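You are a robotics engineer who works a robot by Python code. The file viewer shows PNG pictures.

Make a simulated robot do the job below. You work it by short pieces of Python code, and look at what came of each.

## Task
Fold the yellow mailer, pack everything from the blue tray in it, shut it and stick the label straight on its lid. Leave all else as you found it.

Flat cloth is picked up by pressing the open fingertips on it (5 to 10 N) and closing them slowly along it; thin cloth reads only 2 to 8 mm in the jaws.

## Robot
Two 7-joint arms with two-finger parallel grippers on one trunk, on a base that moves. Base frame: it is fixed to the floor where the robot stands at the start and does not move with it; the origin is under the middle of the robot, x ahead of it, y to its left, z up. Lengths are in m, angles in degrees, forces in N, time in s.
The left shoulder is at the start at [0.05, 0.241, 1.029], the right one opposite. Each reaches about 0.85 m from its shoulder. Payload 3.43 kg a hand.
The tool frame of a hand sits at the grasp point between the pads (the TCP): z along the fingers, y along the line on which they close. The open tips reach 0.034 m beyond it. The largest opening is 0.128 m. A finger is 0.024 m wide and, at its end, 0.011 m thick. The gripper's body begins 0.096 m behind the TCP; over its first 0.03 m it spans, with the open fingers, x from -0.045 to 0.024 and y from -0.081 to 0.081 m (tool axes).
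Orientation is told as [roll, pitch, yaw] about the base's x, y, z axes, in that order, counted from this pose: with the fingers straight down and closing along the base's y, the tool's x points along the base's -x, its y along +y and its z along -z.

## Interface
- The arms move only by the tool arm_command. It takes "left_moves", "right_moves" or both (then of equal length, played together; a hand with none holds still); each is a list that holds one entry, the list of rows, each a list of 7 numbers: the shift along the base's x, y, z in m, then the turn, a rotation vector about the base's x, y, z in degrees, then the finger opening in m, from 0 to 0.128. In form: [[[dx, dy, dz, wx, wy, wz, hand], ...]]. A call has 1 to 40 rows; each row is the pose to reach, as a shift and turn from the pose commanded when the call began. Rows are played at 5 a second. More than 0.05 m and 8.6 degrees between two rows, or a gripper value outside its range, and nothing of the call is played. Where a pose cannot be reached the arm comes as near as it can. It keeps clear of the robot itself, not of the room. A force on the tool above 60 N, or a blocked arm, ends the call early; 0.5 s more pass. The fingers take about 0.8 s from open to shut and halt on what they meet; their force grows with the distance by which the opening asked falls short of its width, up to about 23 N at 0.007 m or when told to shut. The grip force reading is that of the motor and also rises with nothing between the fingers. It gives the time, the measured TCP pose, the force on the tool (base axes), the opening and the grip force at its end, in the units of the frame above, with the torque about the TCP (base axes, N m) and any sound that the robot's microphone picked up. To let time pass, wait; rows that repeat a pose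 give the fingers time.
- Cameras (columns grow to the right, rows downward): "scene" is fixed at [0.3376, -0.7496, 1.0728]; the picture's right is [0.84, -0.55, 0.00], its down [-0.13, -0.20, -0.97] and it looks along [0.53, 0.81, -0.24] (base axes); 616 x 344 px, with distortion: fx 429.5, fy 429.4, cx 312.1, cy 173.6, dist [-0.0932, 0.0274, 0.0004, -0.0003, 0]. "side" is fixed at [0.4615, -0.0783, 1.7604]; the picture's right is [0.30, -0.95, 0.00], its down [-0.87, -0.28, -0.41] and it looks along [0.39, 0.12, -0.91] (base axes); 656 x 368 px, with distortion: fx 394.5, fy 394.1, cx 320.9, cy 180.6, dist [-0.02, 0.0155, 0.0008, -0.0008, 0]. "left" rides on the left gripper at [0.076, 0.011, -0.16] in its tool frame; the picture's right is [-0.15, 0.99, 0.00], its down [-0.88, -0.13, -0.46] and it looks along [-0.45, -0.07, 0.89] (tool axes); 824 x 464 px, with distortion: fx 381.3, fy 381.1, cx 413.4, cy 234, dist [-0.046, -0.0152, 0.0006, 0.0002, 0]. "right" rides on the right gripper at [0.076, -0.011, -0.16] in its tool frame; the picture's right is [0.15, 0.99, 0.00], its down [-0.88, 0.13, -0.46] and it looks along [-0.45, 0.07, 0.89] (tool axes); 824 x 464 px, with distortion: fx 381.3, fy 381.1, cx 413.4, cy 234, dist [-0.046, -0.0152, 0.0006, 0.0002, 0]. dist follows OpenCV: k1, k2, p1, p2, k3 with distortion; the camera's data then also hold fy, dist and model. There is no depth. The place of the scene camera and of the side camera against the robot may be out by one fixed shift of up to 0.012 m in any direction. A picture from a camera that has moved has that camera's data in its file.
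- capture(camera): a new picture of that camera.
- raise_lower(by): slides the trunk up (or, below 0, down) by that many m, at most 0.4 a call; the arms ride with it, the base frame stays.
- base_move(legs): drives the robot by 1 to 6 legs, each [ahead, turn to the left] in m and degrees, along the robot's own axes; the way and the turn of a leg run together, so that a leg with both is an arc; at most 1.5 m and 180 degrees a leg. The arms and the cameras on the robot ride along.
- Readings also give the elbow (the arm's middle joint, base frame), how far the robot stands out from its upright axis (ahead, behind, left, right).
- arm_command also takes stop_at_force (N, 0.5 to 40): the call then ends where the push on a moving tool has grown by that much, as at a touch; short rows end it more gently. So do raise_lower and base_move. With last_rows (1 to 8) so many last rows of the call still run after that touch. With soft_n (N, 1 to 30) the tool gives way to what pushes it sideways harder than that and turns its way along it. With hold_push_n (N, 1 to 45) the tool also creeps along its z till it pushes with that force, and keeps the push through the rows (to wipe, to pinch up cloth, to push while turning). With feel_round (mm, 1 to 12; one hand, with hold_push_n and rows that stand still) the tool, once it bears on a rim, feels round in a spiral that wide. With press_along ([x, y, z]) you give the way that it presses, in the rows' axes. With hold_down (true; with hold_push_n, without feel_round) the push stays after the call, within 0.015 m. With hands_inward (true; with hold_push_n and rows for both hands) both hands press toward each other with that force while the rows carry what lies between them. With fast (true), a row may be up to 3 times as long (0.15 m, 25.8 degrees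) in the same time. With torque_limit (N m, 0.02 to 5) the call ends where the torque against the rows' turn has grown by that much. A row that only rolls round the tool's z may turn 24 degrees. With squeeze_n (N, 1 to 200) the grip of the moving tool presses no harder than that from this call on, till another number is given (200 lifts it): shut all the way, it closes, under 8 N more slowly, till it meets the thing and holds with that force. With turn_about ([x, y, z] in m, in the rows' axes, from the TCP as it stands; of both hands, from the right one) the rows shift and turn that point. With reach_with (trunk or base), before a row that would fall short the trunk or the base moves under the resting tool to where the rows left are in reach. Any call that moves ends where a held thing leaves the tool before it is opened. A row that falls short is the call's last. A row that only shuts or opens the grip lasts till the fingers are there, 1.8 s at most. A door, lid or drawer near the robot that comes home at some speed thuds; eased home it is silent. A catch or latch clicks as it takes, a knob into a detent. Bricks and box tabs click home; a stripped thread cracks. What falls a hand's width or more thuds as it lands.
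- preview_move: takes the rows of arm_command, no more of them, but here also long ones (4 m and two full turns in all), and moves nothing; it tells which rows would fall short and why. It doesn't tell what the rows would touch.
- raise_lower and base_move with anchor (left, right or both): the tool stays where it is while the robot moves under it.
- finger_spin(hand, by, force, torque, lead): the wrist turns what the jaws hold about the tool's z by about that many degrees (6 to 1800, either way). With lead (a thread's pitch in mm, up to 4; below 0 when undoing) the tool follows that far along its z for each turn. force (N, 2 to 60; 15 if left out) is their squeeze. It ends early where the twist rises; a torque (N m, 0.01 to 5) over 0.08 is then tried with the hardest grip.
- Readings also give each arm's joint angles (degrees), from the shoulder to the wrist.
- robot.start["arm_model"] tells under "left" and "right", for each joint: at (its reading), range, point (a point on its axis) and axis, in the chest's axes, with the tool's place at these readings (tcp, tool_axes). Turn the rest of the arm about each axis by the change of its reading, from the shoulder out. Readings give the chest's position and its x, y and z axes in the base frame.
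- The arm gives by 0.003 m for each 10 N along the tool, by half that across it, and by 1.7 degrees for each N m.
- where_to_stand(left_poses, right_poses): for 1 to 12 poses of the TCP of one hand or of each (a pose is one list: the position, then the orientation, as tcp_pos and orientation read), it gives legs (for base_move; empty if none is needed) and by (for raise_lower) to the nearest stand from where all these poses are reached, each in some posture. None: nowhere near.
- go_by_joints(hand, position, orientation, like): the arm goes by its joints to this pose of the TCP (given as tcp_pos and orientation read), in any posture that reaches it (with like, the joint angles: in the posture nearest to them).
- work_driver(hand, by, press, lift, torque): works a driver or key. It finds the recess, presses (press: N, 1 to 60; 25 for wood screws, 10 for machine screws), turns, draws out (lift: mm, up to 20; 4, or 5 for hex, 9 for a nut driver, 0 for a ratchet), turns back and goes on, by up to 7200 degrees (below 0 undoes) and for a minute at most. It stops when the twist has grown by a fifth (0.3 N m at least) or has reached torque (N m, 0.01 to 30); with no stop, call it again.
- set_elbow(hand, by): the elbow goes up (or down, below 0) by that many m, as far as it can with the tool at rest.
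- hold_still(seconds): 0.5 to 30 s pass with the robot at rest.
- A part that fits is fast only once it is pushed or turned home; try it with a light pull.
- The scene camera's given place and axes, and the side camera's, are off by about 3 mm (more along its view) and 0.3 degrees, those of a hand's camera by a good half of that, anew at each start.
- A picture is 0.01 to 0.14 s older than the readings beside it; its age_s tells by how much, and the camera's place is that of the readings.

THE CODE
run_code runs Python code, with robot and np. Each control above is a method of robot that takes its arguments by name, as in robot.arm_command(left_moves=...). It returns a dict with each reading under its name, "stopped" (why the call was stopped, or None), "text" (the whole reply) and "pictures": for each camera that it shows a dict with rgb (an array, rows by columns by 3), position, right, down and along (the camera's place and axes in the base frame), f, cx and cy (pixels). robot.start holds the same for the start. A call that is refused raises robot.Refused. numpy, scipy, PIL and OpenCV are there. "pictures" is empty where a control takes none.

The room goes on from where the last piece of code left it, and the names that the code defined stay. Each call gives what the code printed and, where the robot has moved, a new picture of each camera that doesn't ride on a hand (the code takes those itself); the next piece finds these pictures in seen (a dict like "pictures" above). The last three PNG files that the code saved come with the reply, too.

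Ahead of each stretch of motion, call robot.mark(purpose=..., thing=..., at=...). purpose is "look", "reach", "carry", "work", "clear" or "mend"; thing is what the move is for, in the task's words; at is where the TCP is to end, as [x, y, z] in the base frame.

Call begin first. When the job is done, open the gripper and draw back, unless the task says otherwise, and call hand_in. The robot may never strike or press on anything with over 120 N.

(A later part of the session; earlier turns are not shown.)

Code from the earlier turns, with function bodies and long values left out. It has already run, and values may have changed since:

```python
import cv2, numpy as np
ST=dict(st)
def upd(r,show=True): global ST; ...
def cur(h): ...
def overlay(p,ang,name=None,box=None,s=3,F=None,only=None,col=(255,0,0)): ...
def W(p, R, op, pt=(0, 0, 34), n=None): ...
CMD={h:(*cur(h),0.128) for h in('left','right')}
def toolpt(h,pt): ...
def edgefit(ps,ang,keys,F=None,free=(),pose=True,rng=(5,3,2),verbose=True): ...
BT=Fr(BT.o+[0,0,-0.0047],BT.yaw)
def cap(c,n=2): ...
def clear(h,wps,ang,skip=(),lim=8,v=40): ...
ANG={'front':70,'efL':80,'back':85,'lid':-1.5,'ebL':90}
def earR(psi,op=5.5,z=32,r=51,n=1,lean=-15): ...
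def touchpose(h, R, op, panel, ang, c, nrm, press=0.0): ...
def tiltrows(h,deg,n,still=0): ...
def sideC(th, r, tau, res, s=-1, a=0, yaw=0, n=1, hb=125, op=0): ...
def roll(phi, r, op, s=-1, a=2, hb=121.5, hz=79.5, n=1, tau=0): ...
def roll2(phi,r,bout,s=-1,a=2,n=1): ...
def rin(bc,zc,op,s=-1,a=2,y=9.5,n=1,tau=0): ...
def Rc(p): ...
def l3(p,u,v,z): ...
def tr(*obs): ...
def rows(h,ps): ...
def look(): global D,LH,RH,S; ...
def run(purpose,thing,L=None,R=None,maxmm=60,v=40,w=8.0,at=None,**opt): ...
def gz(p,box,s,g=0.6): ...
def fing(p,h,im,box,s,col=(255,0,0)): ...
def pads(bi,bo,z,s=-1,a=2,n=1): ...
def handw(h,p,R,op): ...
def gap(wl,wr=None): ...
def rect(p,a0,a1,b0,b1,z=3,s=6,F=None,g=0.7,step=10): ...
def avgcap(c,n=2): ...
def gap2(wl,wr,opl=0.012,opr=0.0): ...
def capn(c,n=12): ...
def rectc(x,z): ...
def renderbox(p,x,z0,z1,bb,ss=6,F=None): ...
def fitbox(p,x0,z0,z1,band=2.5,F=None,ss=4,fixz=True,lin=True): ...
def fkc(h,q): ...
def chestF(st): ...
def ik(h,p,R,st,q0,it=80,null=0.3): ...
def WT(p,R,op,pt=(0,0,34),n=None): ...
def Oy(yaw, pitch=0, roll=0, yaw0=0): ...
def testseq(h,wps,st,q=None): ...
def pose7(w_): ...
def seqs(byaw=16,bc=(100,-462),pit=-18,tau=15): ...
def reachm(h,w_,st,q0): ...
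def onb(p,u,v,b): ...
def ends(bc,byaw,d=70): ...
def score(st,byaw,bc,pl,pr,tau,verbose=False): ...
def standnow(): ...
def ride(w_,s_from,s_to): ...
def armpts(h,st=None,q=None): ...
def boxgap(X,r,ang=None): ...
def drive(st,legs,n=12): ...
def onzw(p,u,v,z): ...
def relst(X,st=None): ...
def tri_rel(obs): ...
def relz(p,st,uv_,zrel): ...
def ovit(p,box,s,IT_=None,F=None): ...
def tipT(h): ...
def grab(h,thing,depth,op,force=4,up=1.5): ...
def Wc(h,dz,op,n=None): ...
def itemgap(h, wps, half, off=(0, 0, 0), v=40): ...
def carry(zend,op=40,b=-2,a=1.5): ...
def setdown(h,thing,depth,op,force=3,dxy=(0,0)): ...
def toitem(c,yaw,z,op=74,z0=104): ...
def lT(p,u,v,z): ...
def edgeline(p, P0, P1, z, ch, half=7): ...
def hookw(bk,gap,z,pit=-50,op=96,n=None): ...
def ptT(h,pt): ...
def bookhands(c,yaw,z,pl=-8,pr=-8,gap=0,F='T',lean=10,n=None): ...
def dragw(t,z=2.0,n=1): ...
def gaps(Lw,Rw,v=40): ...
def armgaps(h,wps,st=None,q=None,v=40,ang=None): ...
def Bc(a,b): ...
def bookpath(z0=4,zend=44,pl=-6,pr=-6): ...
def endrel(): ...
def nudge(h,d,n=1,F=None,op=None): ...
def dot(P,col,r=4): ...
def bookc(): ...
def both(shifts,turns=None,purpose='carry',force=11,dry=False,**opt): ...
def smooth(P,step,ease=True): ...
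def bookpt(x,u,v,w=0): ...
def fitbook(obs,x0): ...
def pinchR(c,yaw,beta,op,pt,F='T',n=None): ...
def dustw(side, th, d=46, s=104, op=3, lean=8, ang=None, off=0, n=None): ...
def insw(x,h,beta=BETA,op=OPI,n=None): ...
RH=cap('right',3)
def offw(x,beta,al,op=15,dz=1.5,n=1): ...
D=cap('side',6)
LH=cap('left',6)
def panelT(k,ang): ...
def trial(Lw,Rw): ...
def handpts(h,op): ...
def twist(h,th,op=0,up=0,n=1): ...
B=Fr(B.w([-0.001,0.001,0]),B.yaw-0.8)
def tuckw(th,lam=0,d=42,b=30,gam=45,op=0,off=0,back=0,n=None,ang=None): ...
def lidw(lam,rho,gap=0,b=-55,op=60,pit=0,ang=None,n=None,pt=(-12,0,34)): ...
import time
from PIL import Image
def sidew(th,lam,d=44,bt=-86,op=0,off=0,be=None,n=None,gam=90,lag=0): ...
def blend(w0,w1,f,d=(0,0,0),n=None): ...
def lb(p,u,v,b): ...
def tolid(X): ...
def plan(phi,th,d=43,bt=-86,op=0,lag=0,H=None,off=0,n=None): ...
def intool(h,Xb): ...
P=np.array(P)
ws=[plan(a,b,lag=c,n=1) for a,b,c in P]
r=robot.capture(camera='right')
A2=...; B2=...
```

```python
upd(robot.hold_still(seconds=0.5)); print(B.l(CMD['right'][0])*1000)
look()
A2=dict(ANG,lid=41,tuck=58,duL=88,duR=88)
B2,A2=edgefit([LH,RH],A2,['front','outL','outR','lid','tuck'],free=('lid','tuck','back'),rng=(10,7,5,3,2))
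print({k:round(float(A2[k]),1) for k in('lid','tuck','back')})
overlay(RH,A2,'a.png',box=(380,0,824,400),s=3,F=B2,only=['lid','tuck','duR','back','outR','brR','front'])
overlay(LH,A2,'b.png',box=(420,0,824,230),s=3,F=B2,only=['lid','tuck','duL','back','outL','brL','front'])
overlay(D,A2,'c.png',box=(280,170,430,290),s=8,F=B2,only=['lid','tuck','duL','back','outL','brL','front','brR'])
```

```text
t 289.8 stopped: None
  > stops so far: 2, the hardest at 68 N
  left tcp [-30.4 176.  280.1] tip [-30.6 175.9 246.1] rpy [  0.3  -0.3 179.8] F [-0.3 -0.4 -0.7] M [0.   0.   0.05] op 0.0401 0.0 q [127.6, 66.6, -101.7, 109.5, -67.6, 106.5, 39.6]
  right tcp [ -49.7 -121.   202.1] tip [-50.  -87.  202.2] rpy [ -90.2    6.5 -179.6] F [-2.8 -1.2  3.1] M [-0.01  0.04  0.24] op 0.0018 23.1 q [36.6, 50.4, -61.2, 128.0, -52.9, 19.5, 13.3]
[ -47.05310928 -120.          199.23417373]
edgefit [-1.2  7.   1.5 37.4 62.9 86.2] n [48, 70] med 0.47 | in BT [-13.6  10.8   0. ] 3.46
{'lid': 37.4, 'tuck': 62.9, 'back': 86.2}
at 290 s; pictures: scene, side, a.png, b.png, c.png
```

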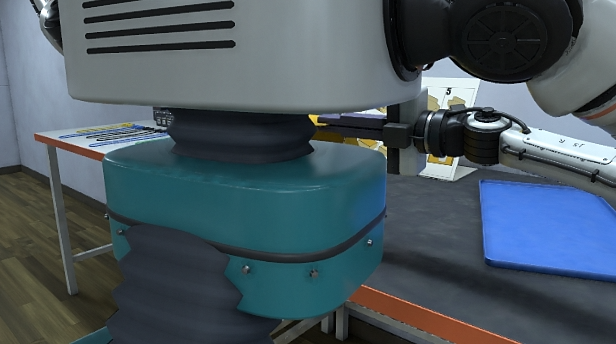

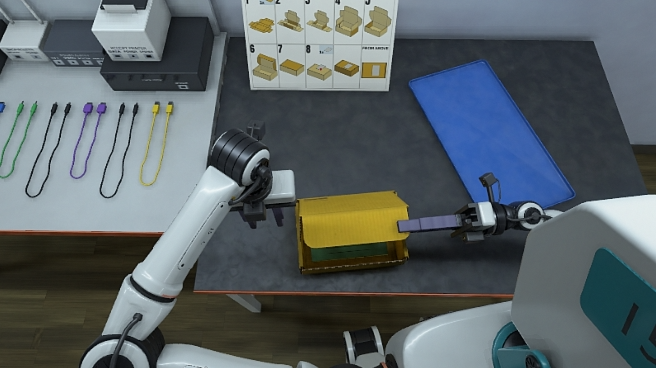

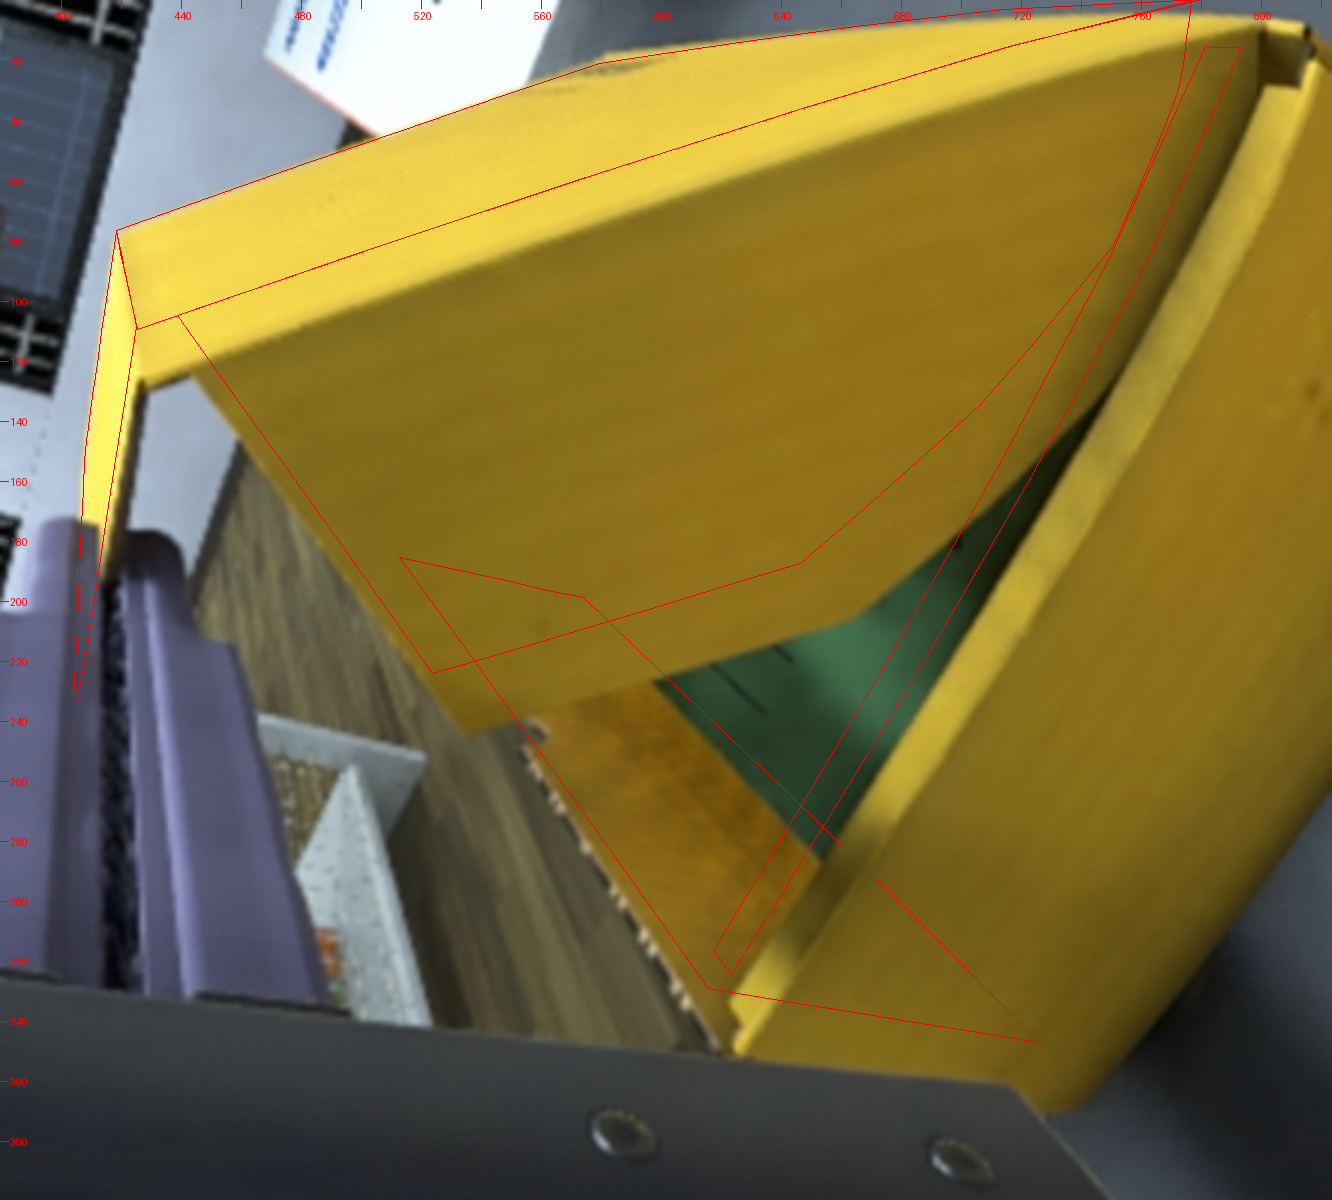

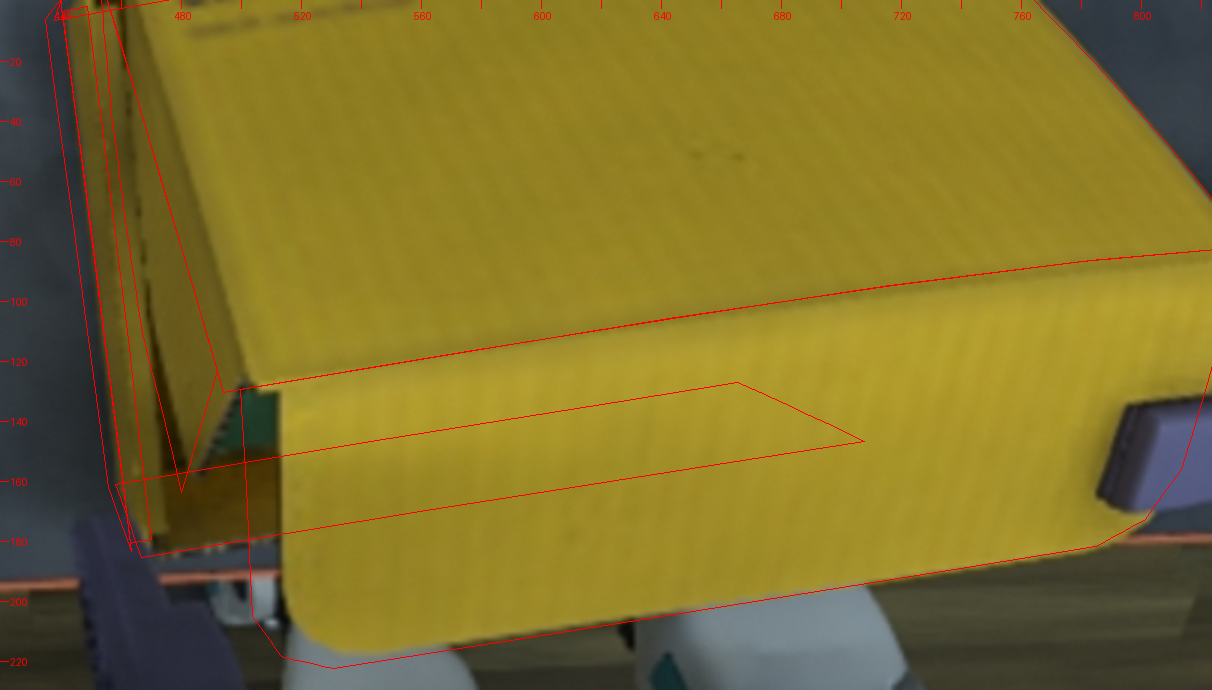

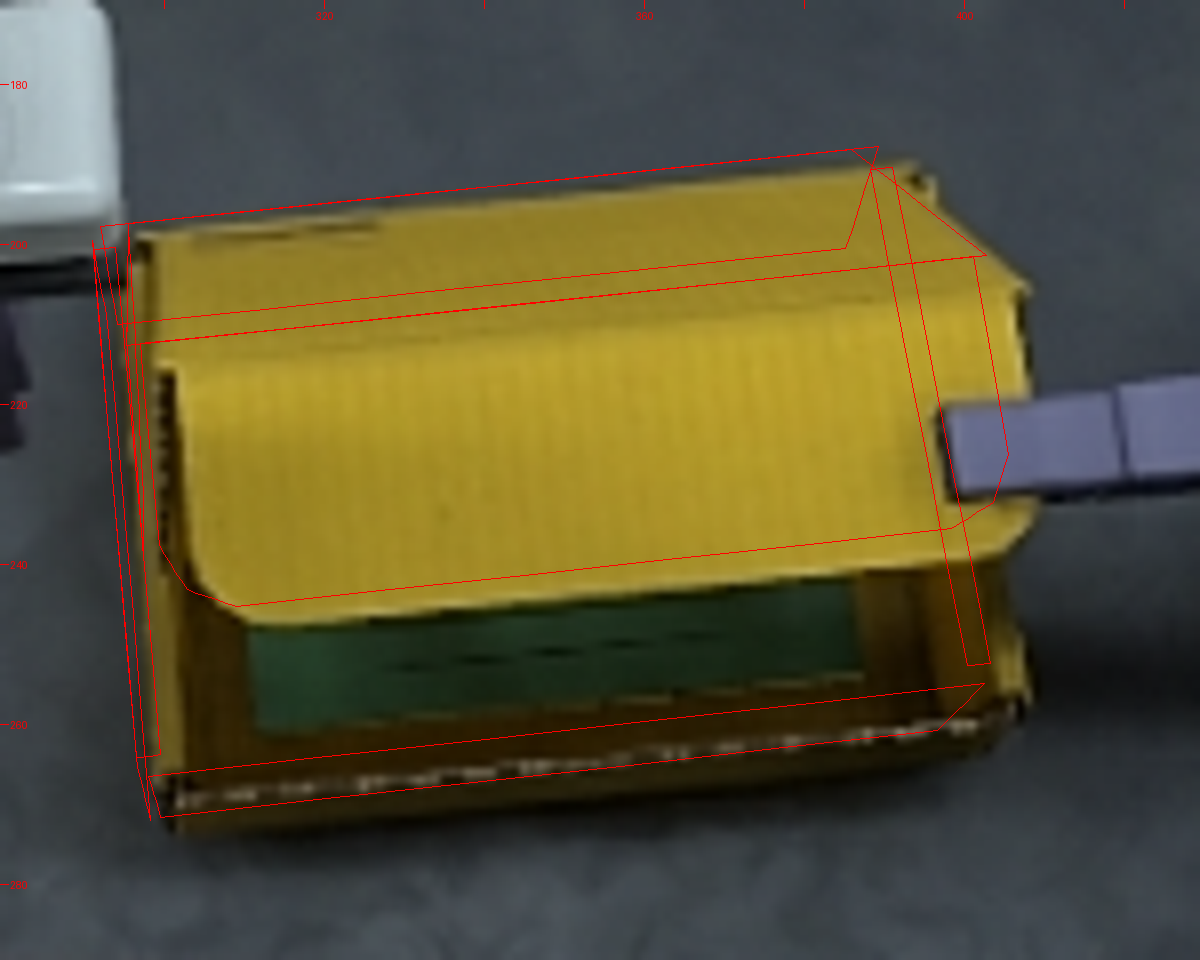

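```python
ims=[gz(RH,bx,8,0.7) for bx in[(770,0,824,50),(590,305,650,365),(410,105,470,150),(520,215,580,270)]]
W_=sum(i.width for i in ims[:2]); c=Image.new('RGB',(1000,1000)); c.paste(ims[0],(0,0)); c.paste(ims[1],(490,0)); c.paste(ims[2],(0,500)); c.paste(ims[3],(490,500)); c.save('a.png')
ims=[gz(LH,bx,8,0.7) for bx in[(435,0,495,50),(445,150,505,200),(485,105,545,150),(770,120,824,190)]]
c=Image.new('RGB',(1000,1000)); c.paste(ims[0],(0,0)); c.paste(ims[1],(490,0)); c.paste(ims[2],(0,430)); c.paste(ims[3],(490,430)); c.save('b.png')
```

```text
at 290 s; pictures: a.png, b.png
```

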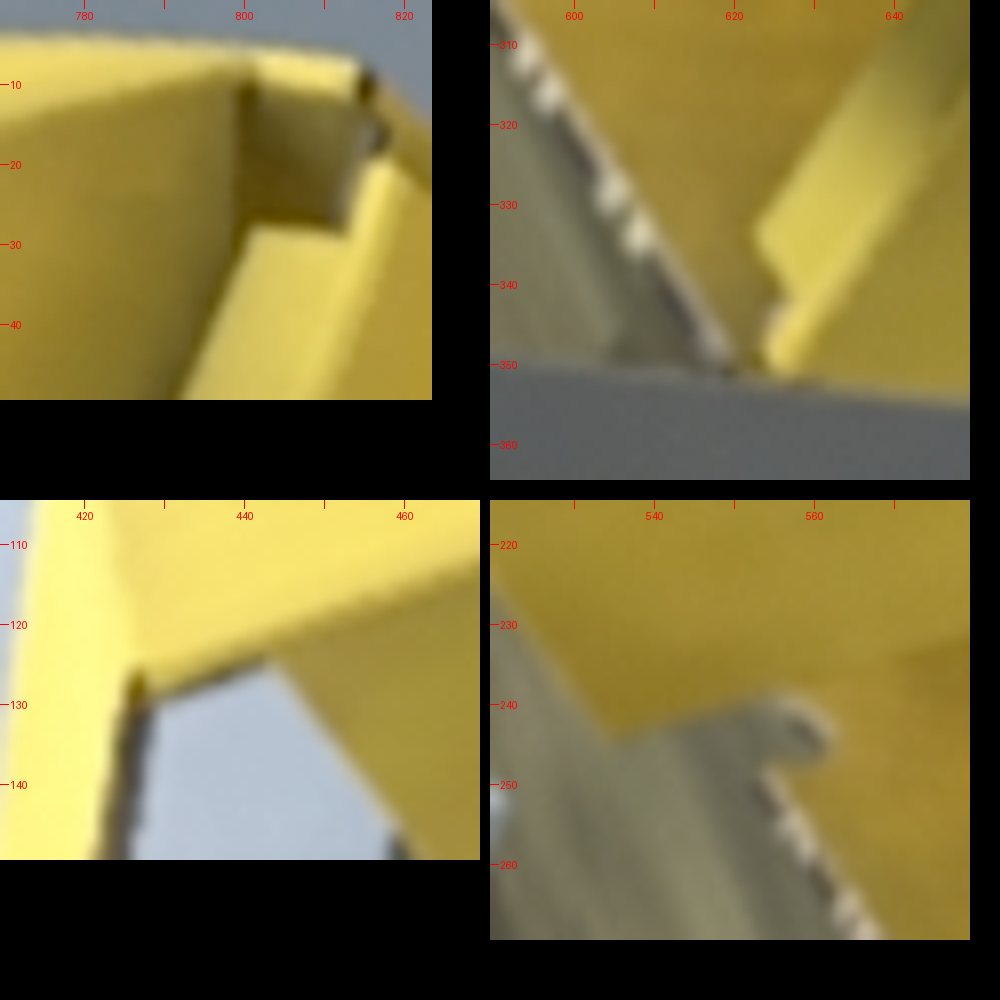

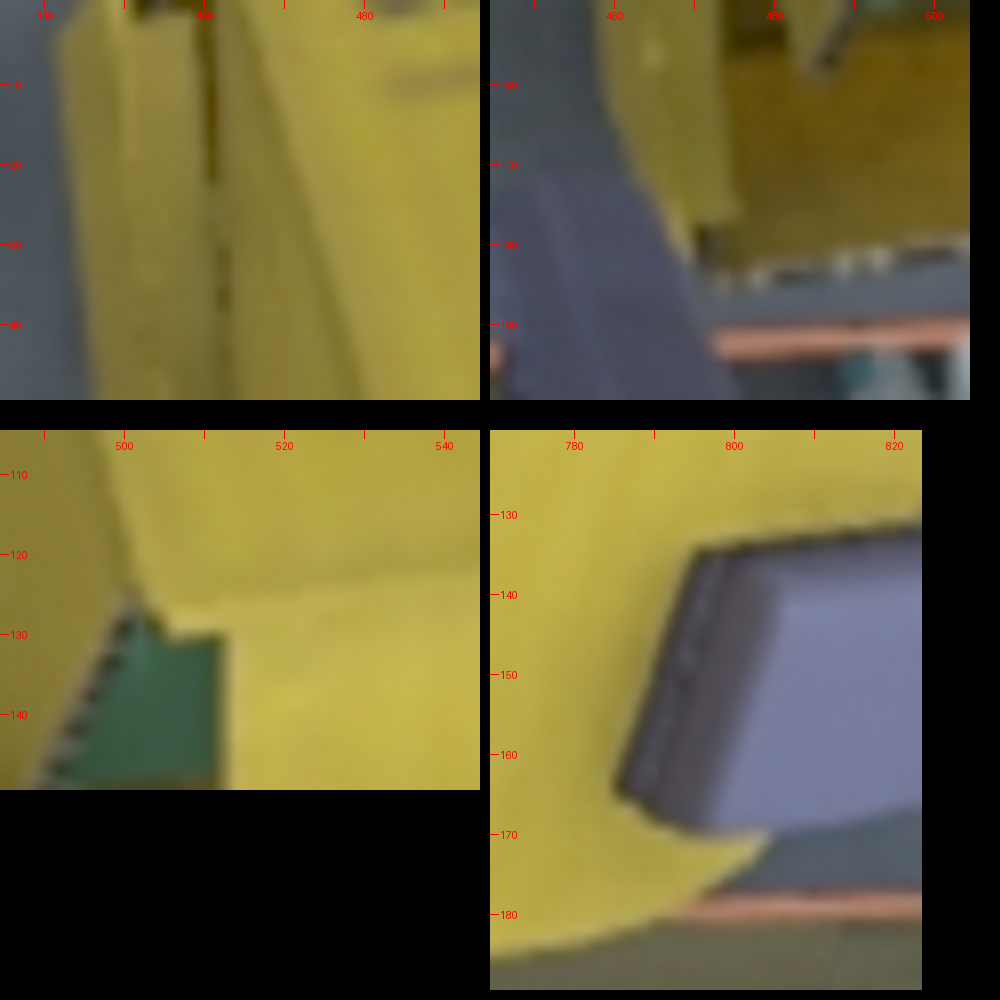

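```python
for nm,(u,v),b in [('crease',(428,128),-113.5),('hinge',(815.5,10),-122),('bridge back in',(800.8,27.8),-118),('outer back top',(817.5,19.5),-125),('bridge front in',(622.7,333.5),-118),('outer front top',(625.5,350),-125),('front wall top end',(619.5,350.5),-122),('dust corner',(535.3,244.7),-117),('dust root',(443,124.8),-115)]:
    X=lb(RH,u,v,b); print(nm,X,intool('right',X), 'z=76:',l3(RH,u,v,76))
for u,v in[(592,309),(605,328),(568,268),(553.5,248.5)]: print('front edge',l3(RH,u,v,74.5),l3(RH,u,v,76))
for nm,(u,v),z in[('L bridge front in',(475.5,177),77),('L bridge back in',(458.5,1.5),77),('front edge',(489,182.2),76),('front edge',(474,184.5),76)]: print(nm,l3(LH,u,v,z))
print('crease L',lb(LH,505.5,130,113.5))
```

```text
crease [  -5.8 -113.5  206.6] [44.2  0.5  7.2] z=76: [-302.2 1407.2   76. ]
hinge [  86.8 -122.    71.8] [120.9 144.9  -2.4] z=76: [  85.1 -126.3   76. ]
bridge back in [  77.7 -118.    72.8] [112.  142.9   1.6] z=76: [  76.5 -121.4   76. ]
outer back top [  82.6 -125.    72.1] [116.7 144.1  -5.4] z=76: [  81.1 -129.    76. ]
bridge front in [ -84.3 -118.    72.1] [-49.  125.3   2.8] z=76: [ -81.4 -122.2   76. ]
outer front top [ -89.7 -125.    70.9] [-54.6 125.8  -4.2] z=76: [ -85.8 -130.2   76. ]
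front wall top end [ -93.2 -122.    71.1] [-58.  125.2  -1.1] z=76: [ -89.3 -127.1   76. ]
dust corner [ -45.1 -117.   141.8] [-2.2 60.5  3.8] z=76: [-104.5   16.7   76. ]
dust root [  -2.6 -115.   201.1] [46.8  6.4  5.7] z=76: [-185.4  917.9   76. ]
front edge [-91.3 -88.7  74.5] [-90.1 -90.6  76. ]
front edge [ -90.6 -107.1   74.5] [ -89.4 -108.8   76. ]
front edge [-89.7 -43.4  74.5] [-88.5 -45.8  76. ]
front edge [-91.2 -12.1  74.5] [-90.  -14.8  76. ]
L bridge front in [-81.5 117.2  77. ]
L bridge back in [ 73.6 118.8  77. ]
front edge [-89.4 104.   76. ]
front edge [-89.6 119.2  76. ]
crease L [ -6.5 113.5 209.2]
at 290 s; pictures: none, as the robot has not moved
```

```python
HZ=np.array([87,75.0])
P=smooth([(55.3,62,0),(47,76,0),(39,88,0),(31,96.5,0)],5.0)
ws=[plan(a,b,d=45,lag=c,n=1) for a,b,c in P]
run('work','tuck flap and lid of the yellow mailer',R=ws,maxmm=130,stop_at_force=18)
time.sleep(0.3)
look(); gz(RH,(300,0,824,400),3,0.8).save('a.png'); print(BT.l(np.array(ST['right_elbow']))*1000, B.l(CMD['right'][0])*1000)
```

```text
11 rows
t 293.8 stopped: None
  > right joints allow a turn about the tool's z of: [340.0, -120.0]
  > stops so far: 2, the hardest at 68 N
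  left tcp [-29.9 176.2 279.6] tip [-30.1 176.  245.6] rpy [  0.3  -0.3 179.8] F [-0.5 -0.1  0.5] M [-0.01  0.02 -0.03] op 0.0401 0.0 q [127.5, 66.6, -101.7, 109.5, -67.6, 106.5, 39.6]
  right tcp [ -68.5 -121.9  116.7] tip [-68.7 -87.9 116.8] rpy [ -90.2   64.8 -179.9] F [-0.3 -1.4 -0.8] M [ 0.13  0.18 -0.03] op 0.0018 22.9 q [10.6, 40.9, -45.8, 120.8, -62.9, 32.3, -54.8]
[-223.43673112 -610.25452669  104.        ] [ -67.95079673 -120.          115.94279672]
at 294 s; pictures: scene, side, h.png, a.png
```

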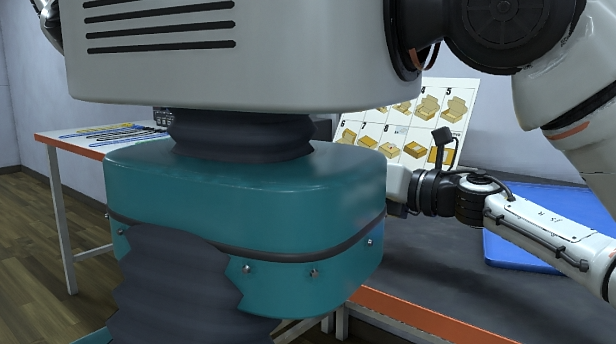

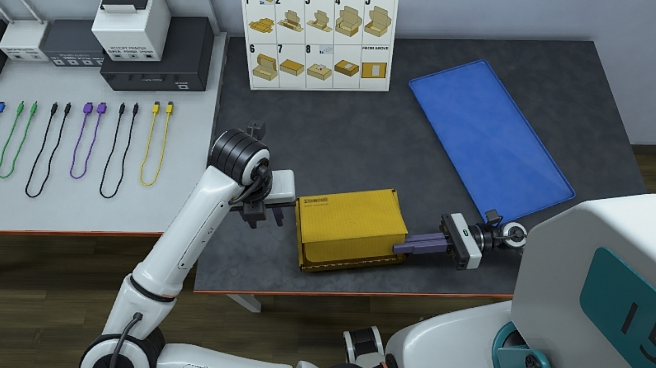

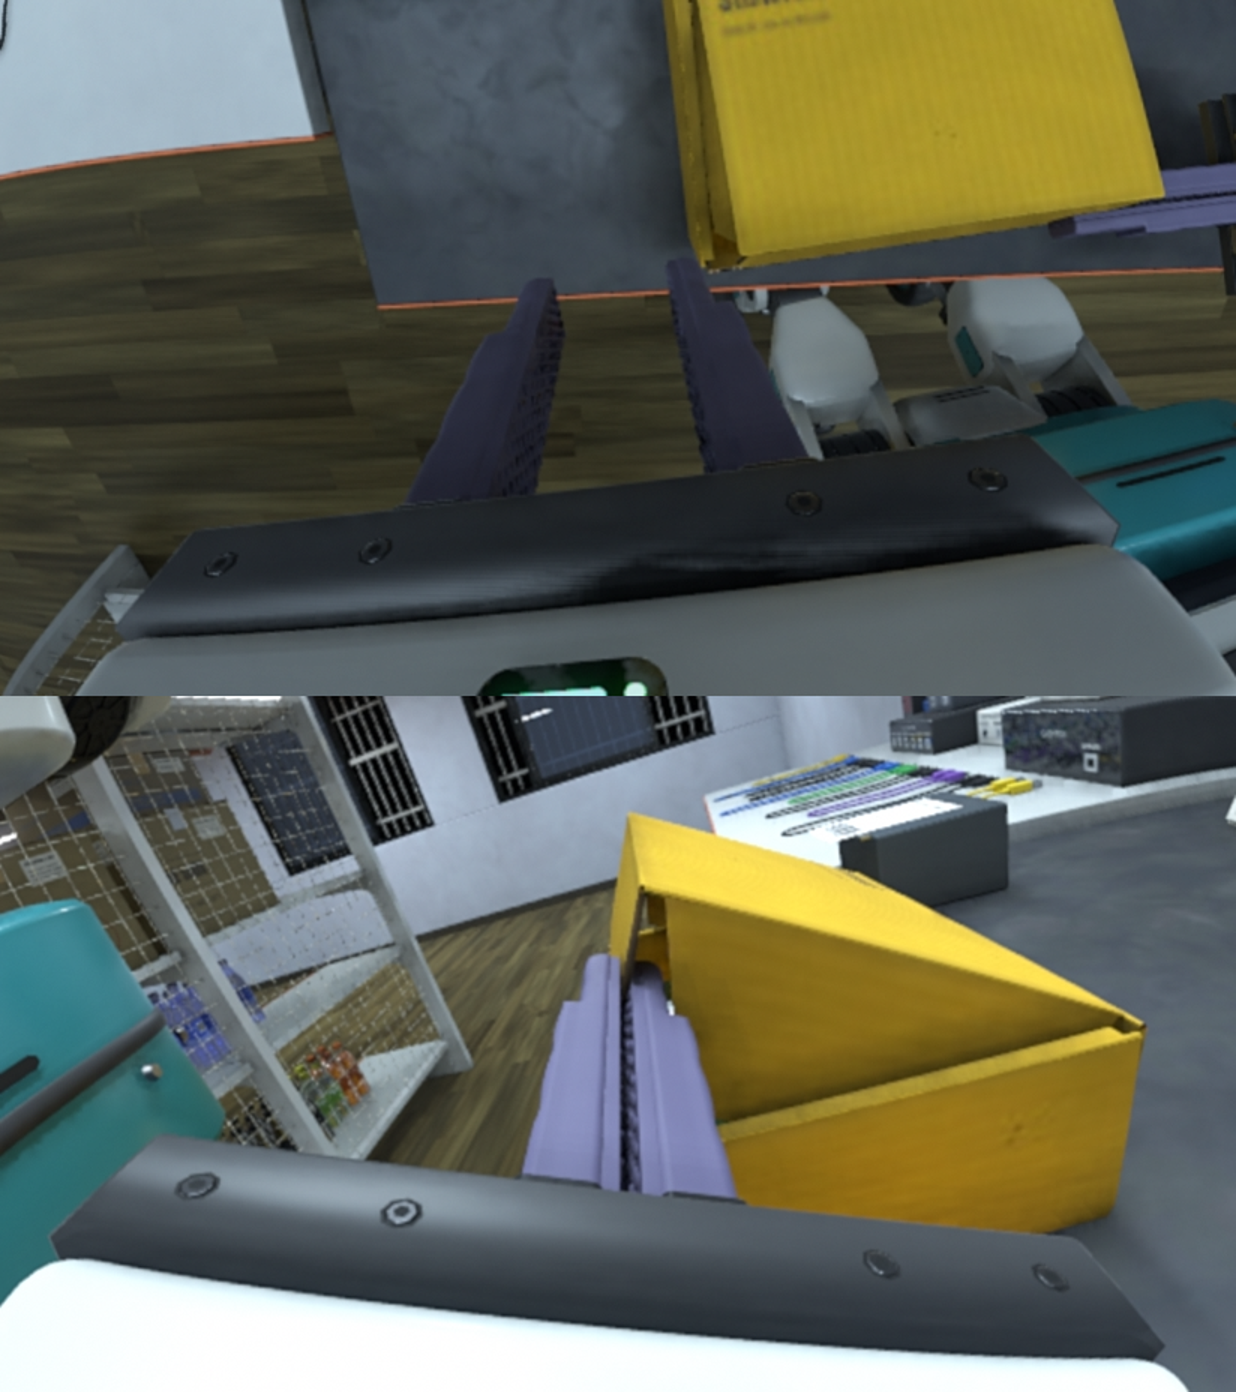

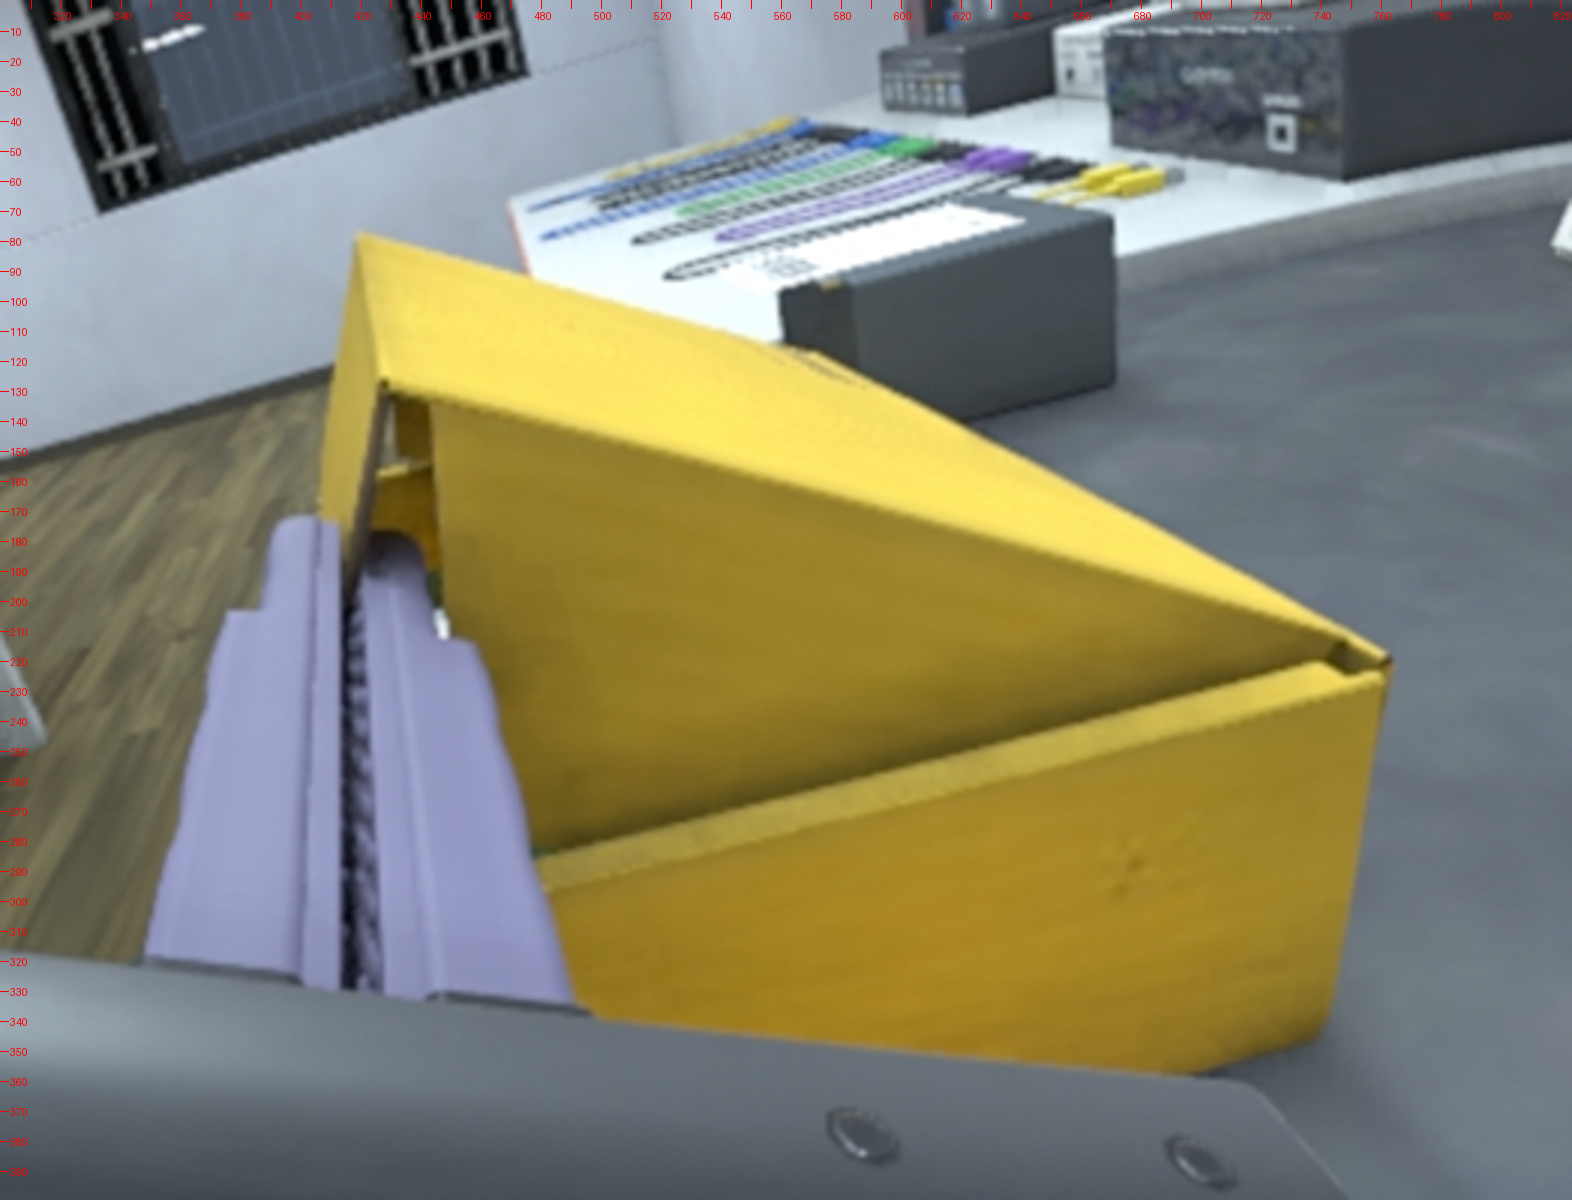

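```python
c=Image.new('RGB',(1300,1000)); c.paste(gz(RH,(720,195,780,245),10,0.7),(0,0)); c.paste(gz(RH,(395,115,465,215),9,0.7),(620,0)); c.paste(gz(LH,(455,145,515,190),10,0.7),(0,520)); c.save('a.png')
gz(D,(285,180,425,285),9,0.6).save('b.png')
gz(RH,(530,55,690,145),8,0.8).save('c.png'); RHlab=RH
```

```text
at 294 s; pictures: a.png, b.png, c.png
```

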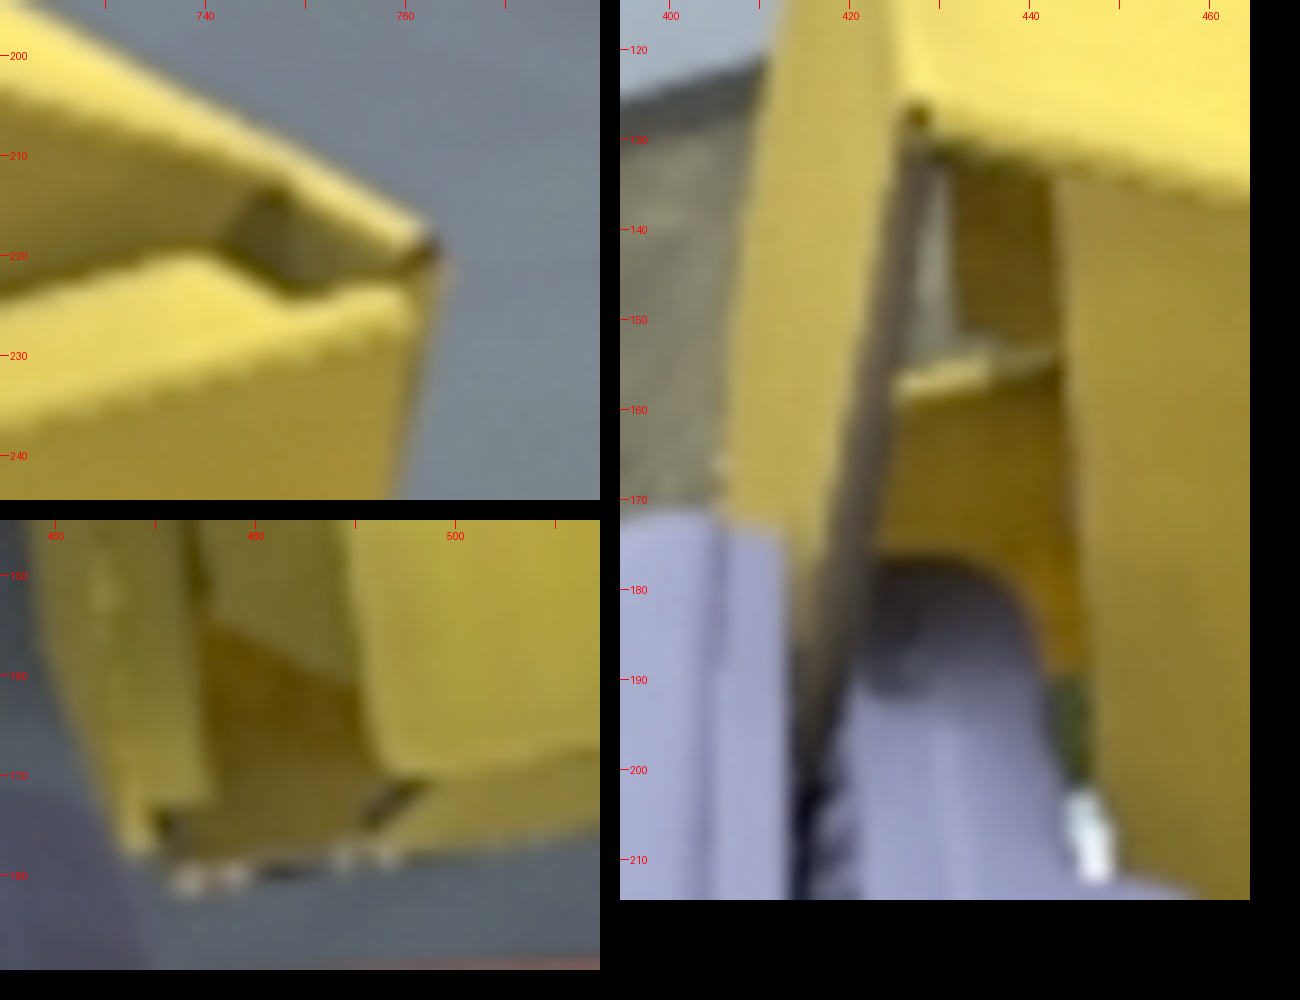

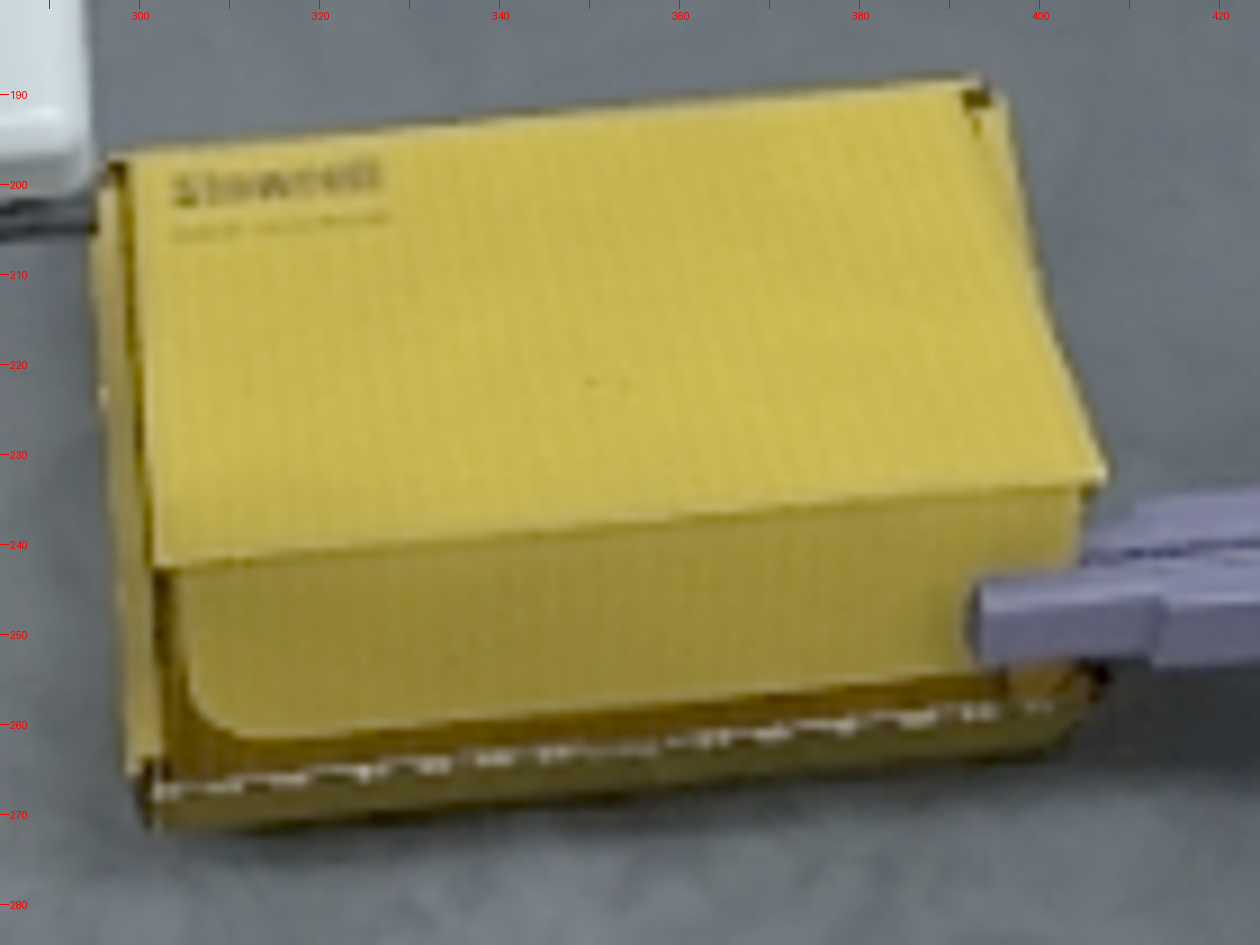

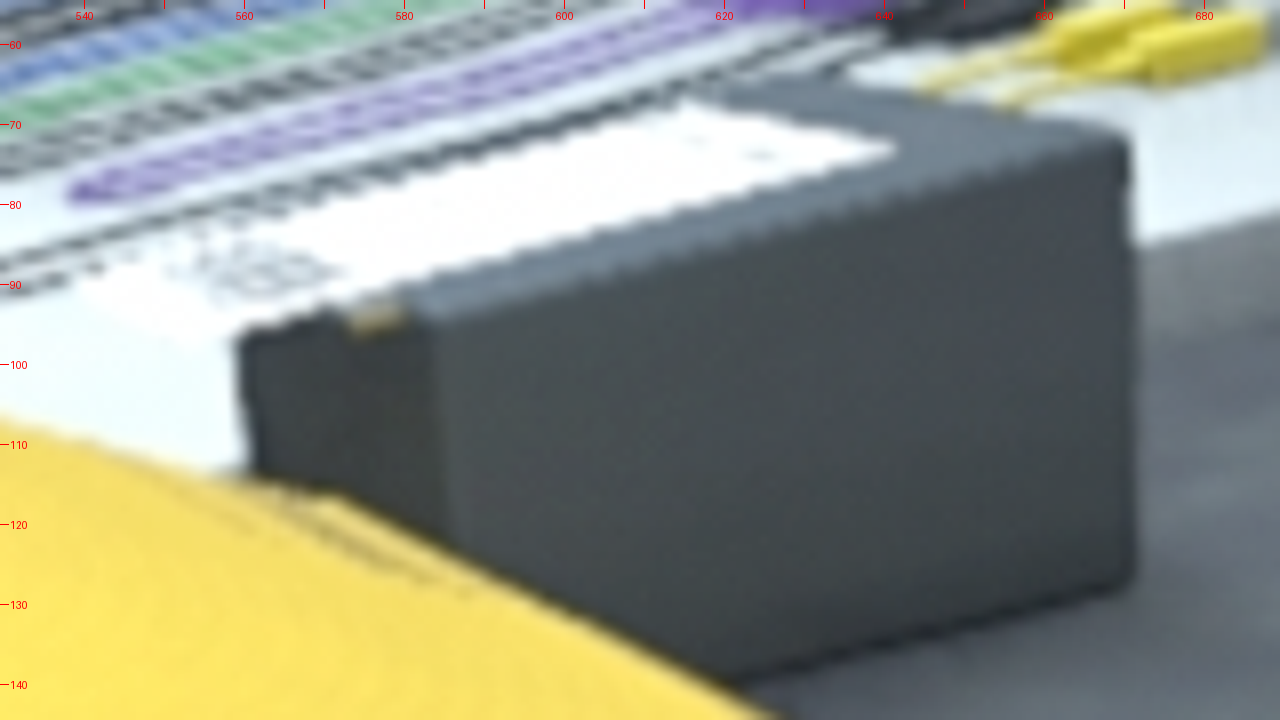

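```python
for nm,(u,v),b in [('crease',(428,128),-117.5),('hinge',(762.2,219.8),-126),('bridge back in',(740.5,220),-122),('outer back top',(760,224.5),-129)]:
    X=lb(RH,u,v,b); print(nm,X,intool('right',X), 'z=76:',l3(RH,u,v,76))
print('front wall far end in RH',l3(RH,405,166.5,75.5), lb(RH,405,166.5,117))
for nm,(u,v),z in[('L bridge front in',(475.8,172.5),77),('front edge',(489,178.6),76),('front edge',(473.5,180.6),76)]: print(nm,l3(LH,u,v,z))
print('crease L',lb(LH,494,169.3,113.5))
# side camera: tuck edge and front wall
for u,v1,v2 in[(315,261.3,266.2),(385,255.4,259.8)]:
    print('tuck',l3(D,u,v1,94),'front',l3(D,u,v2,76))
print('tuck tip by the hand',toolpt('right',(-25.5,0,34)))
```

```text
crease [ -48.7 -117.5  157.6] [45.4  0.5  4.4] z=76: [-59.8 281.9  76. ]
hinge [  90.9 -126.    76.7] [ 31.7 161.2  -4.9] z=76: [  91.7 -125.1   76. ]
bridge back in [  83.  -122.    76.8] [ 28.4 154.1  -0.9] z=76: [  84.  -120.8   76. ]
outer back top [  87.4 -129.    76.6] [ 30.1 158.1  -7.9] z=76: [  88.2 -128.2   76. ]
front wall far end in RH [-90.7 123.4  75.5] [-90.  117.   77.3]
L bridge front in [-76.4 116.7  77. ]
front edge [-85.1 104.   76. ]
front edge [-84.9 119.6  76. ]
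crease L [-46.3 113.5 161.1]
tuck [-84.2  87.2  94. ] front [-91.4  88.   76. ]
tuck [-84.2 -73.   94. ] front [-90.3 -74.8  76. ]
tuck tip by the hand [-79.5 -87.9  93.7]
at 294 s; pictures: none, as the robot has not moved
```

```python
HZ=np.array([87.6,75.0])
Rw=[plan(a,b,d=45,n=1) for a,b in[(30.7,96.9),(30,97.5),(28.8,98.1),(27.3,98.3),(25.8,98.3),(24.4,98.3),(23.4,98.2),(22.8,98.0)]]
Rw+= [dict(Rw[-1],n=1)]
R0d=Oy(0,0,0,-180)
Pl=smooth([(-30,176,246),(-30,110,215),(-31,40,178),(-31.6,4,150),(-31.6,0,141)],30)
Lw=[W(p,R0d,40,n=1) for p in Pl]
print(len(Lw),len(Rw),np.round(Pl).tolist())
print(gaps(Lw,Rw)); print(armgaps('left',Lw,ang=dict(ANG,lid=66,tuck=96)))
run('work','tuck flap and lid of the yellow mailer',L=Lw,R=Rw,maxmm=230)
time.sleep(0.3)
look(); gz(D,(285,180,425,285),9,0.6).save('b.png'); print(BT.l(np.array(ST['right_elbow']))*1000, B.l(CMD['right'][0])*1000)
```

```text
9 9 [[-30.0, 167.0, 242.0], [-30.0, 148.0, 233.0], [-30.0, 122.0, 221.0], [-30.0, 95.0, 208.0], [-30.0, 69.0, 195.0], [-31.0, 44.0, 180.0], [-31.0, 18.0, 164.0], [-32.0, 4.0, 150.0], [-32.0, 0.0, 141.0]]
[250, 231, 204, 177, 150, 124, 96, 78, 69]
[(267, 14), (267, 16), (267, 20), (267, 24), (256, 24), (242, 23), (226, 23), (212, 22), (203, 22)]
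9 rows
t 295.9 stopped: None
  > left joints allow a turn about the tool's z of: [240.0, -120.0]
  > right joints allow a turn about the tool's z of: [350.0, -110.0]
  > stops so far: 2, the hardest at 68 N
  left tcp [-33.4   1.3 173.5] tip [-33.3   1.3 139.5] rpy [ 0.000e+00  1.000e-01 -1.796e+02] F [ 0.5 -0.2  0.1] M [ 0.04  0.01 -0.02] op 0.0401 0.0 q [117.0, 43.0, -106.1, 122.4, -72.0, 82.2, 70.8]
  right tcp [ -68.9 -119.8   94.8] tip [-69.  -85.8  94.8] rpy [-90.3  74.7 179.9] F [-0.1  0.2  0.4] M [-0.17  0.2   0.04] op 0.0018 23.2 q [6.7, 38.2, -43.6, 117.9, -63.4, 35.1, -68.3]
  resync left [-1.8  1.3 -1.5] 0.41
[-239.40503076 -601.8454003    92.8       ] [ -70.47130021 -120.           93.10792576]
at 296 s; pictures: scene, side, h.png, b.png
```

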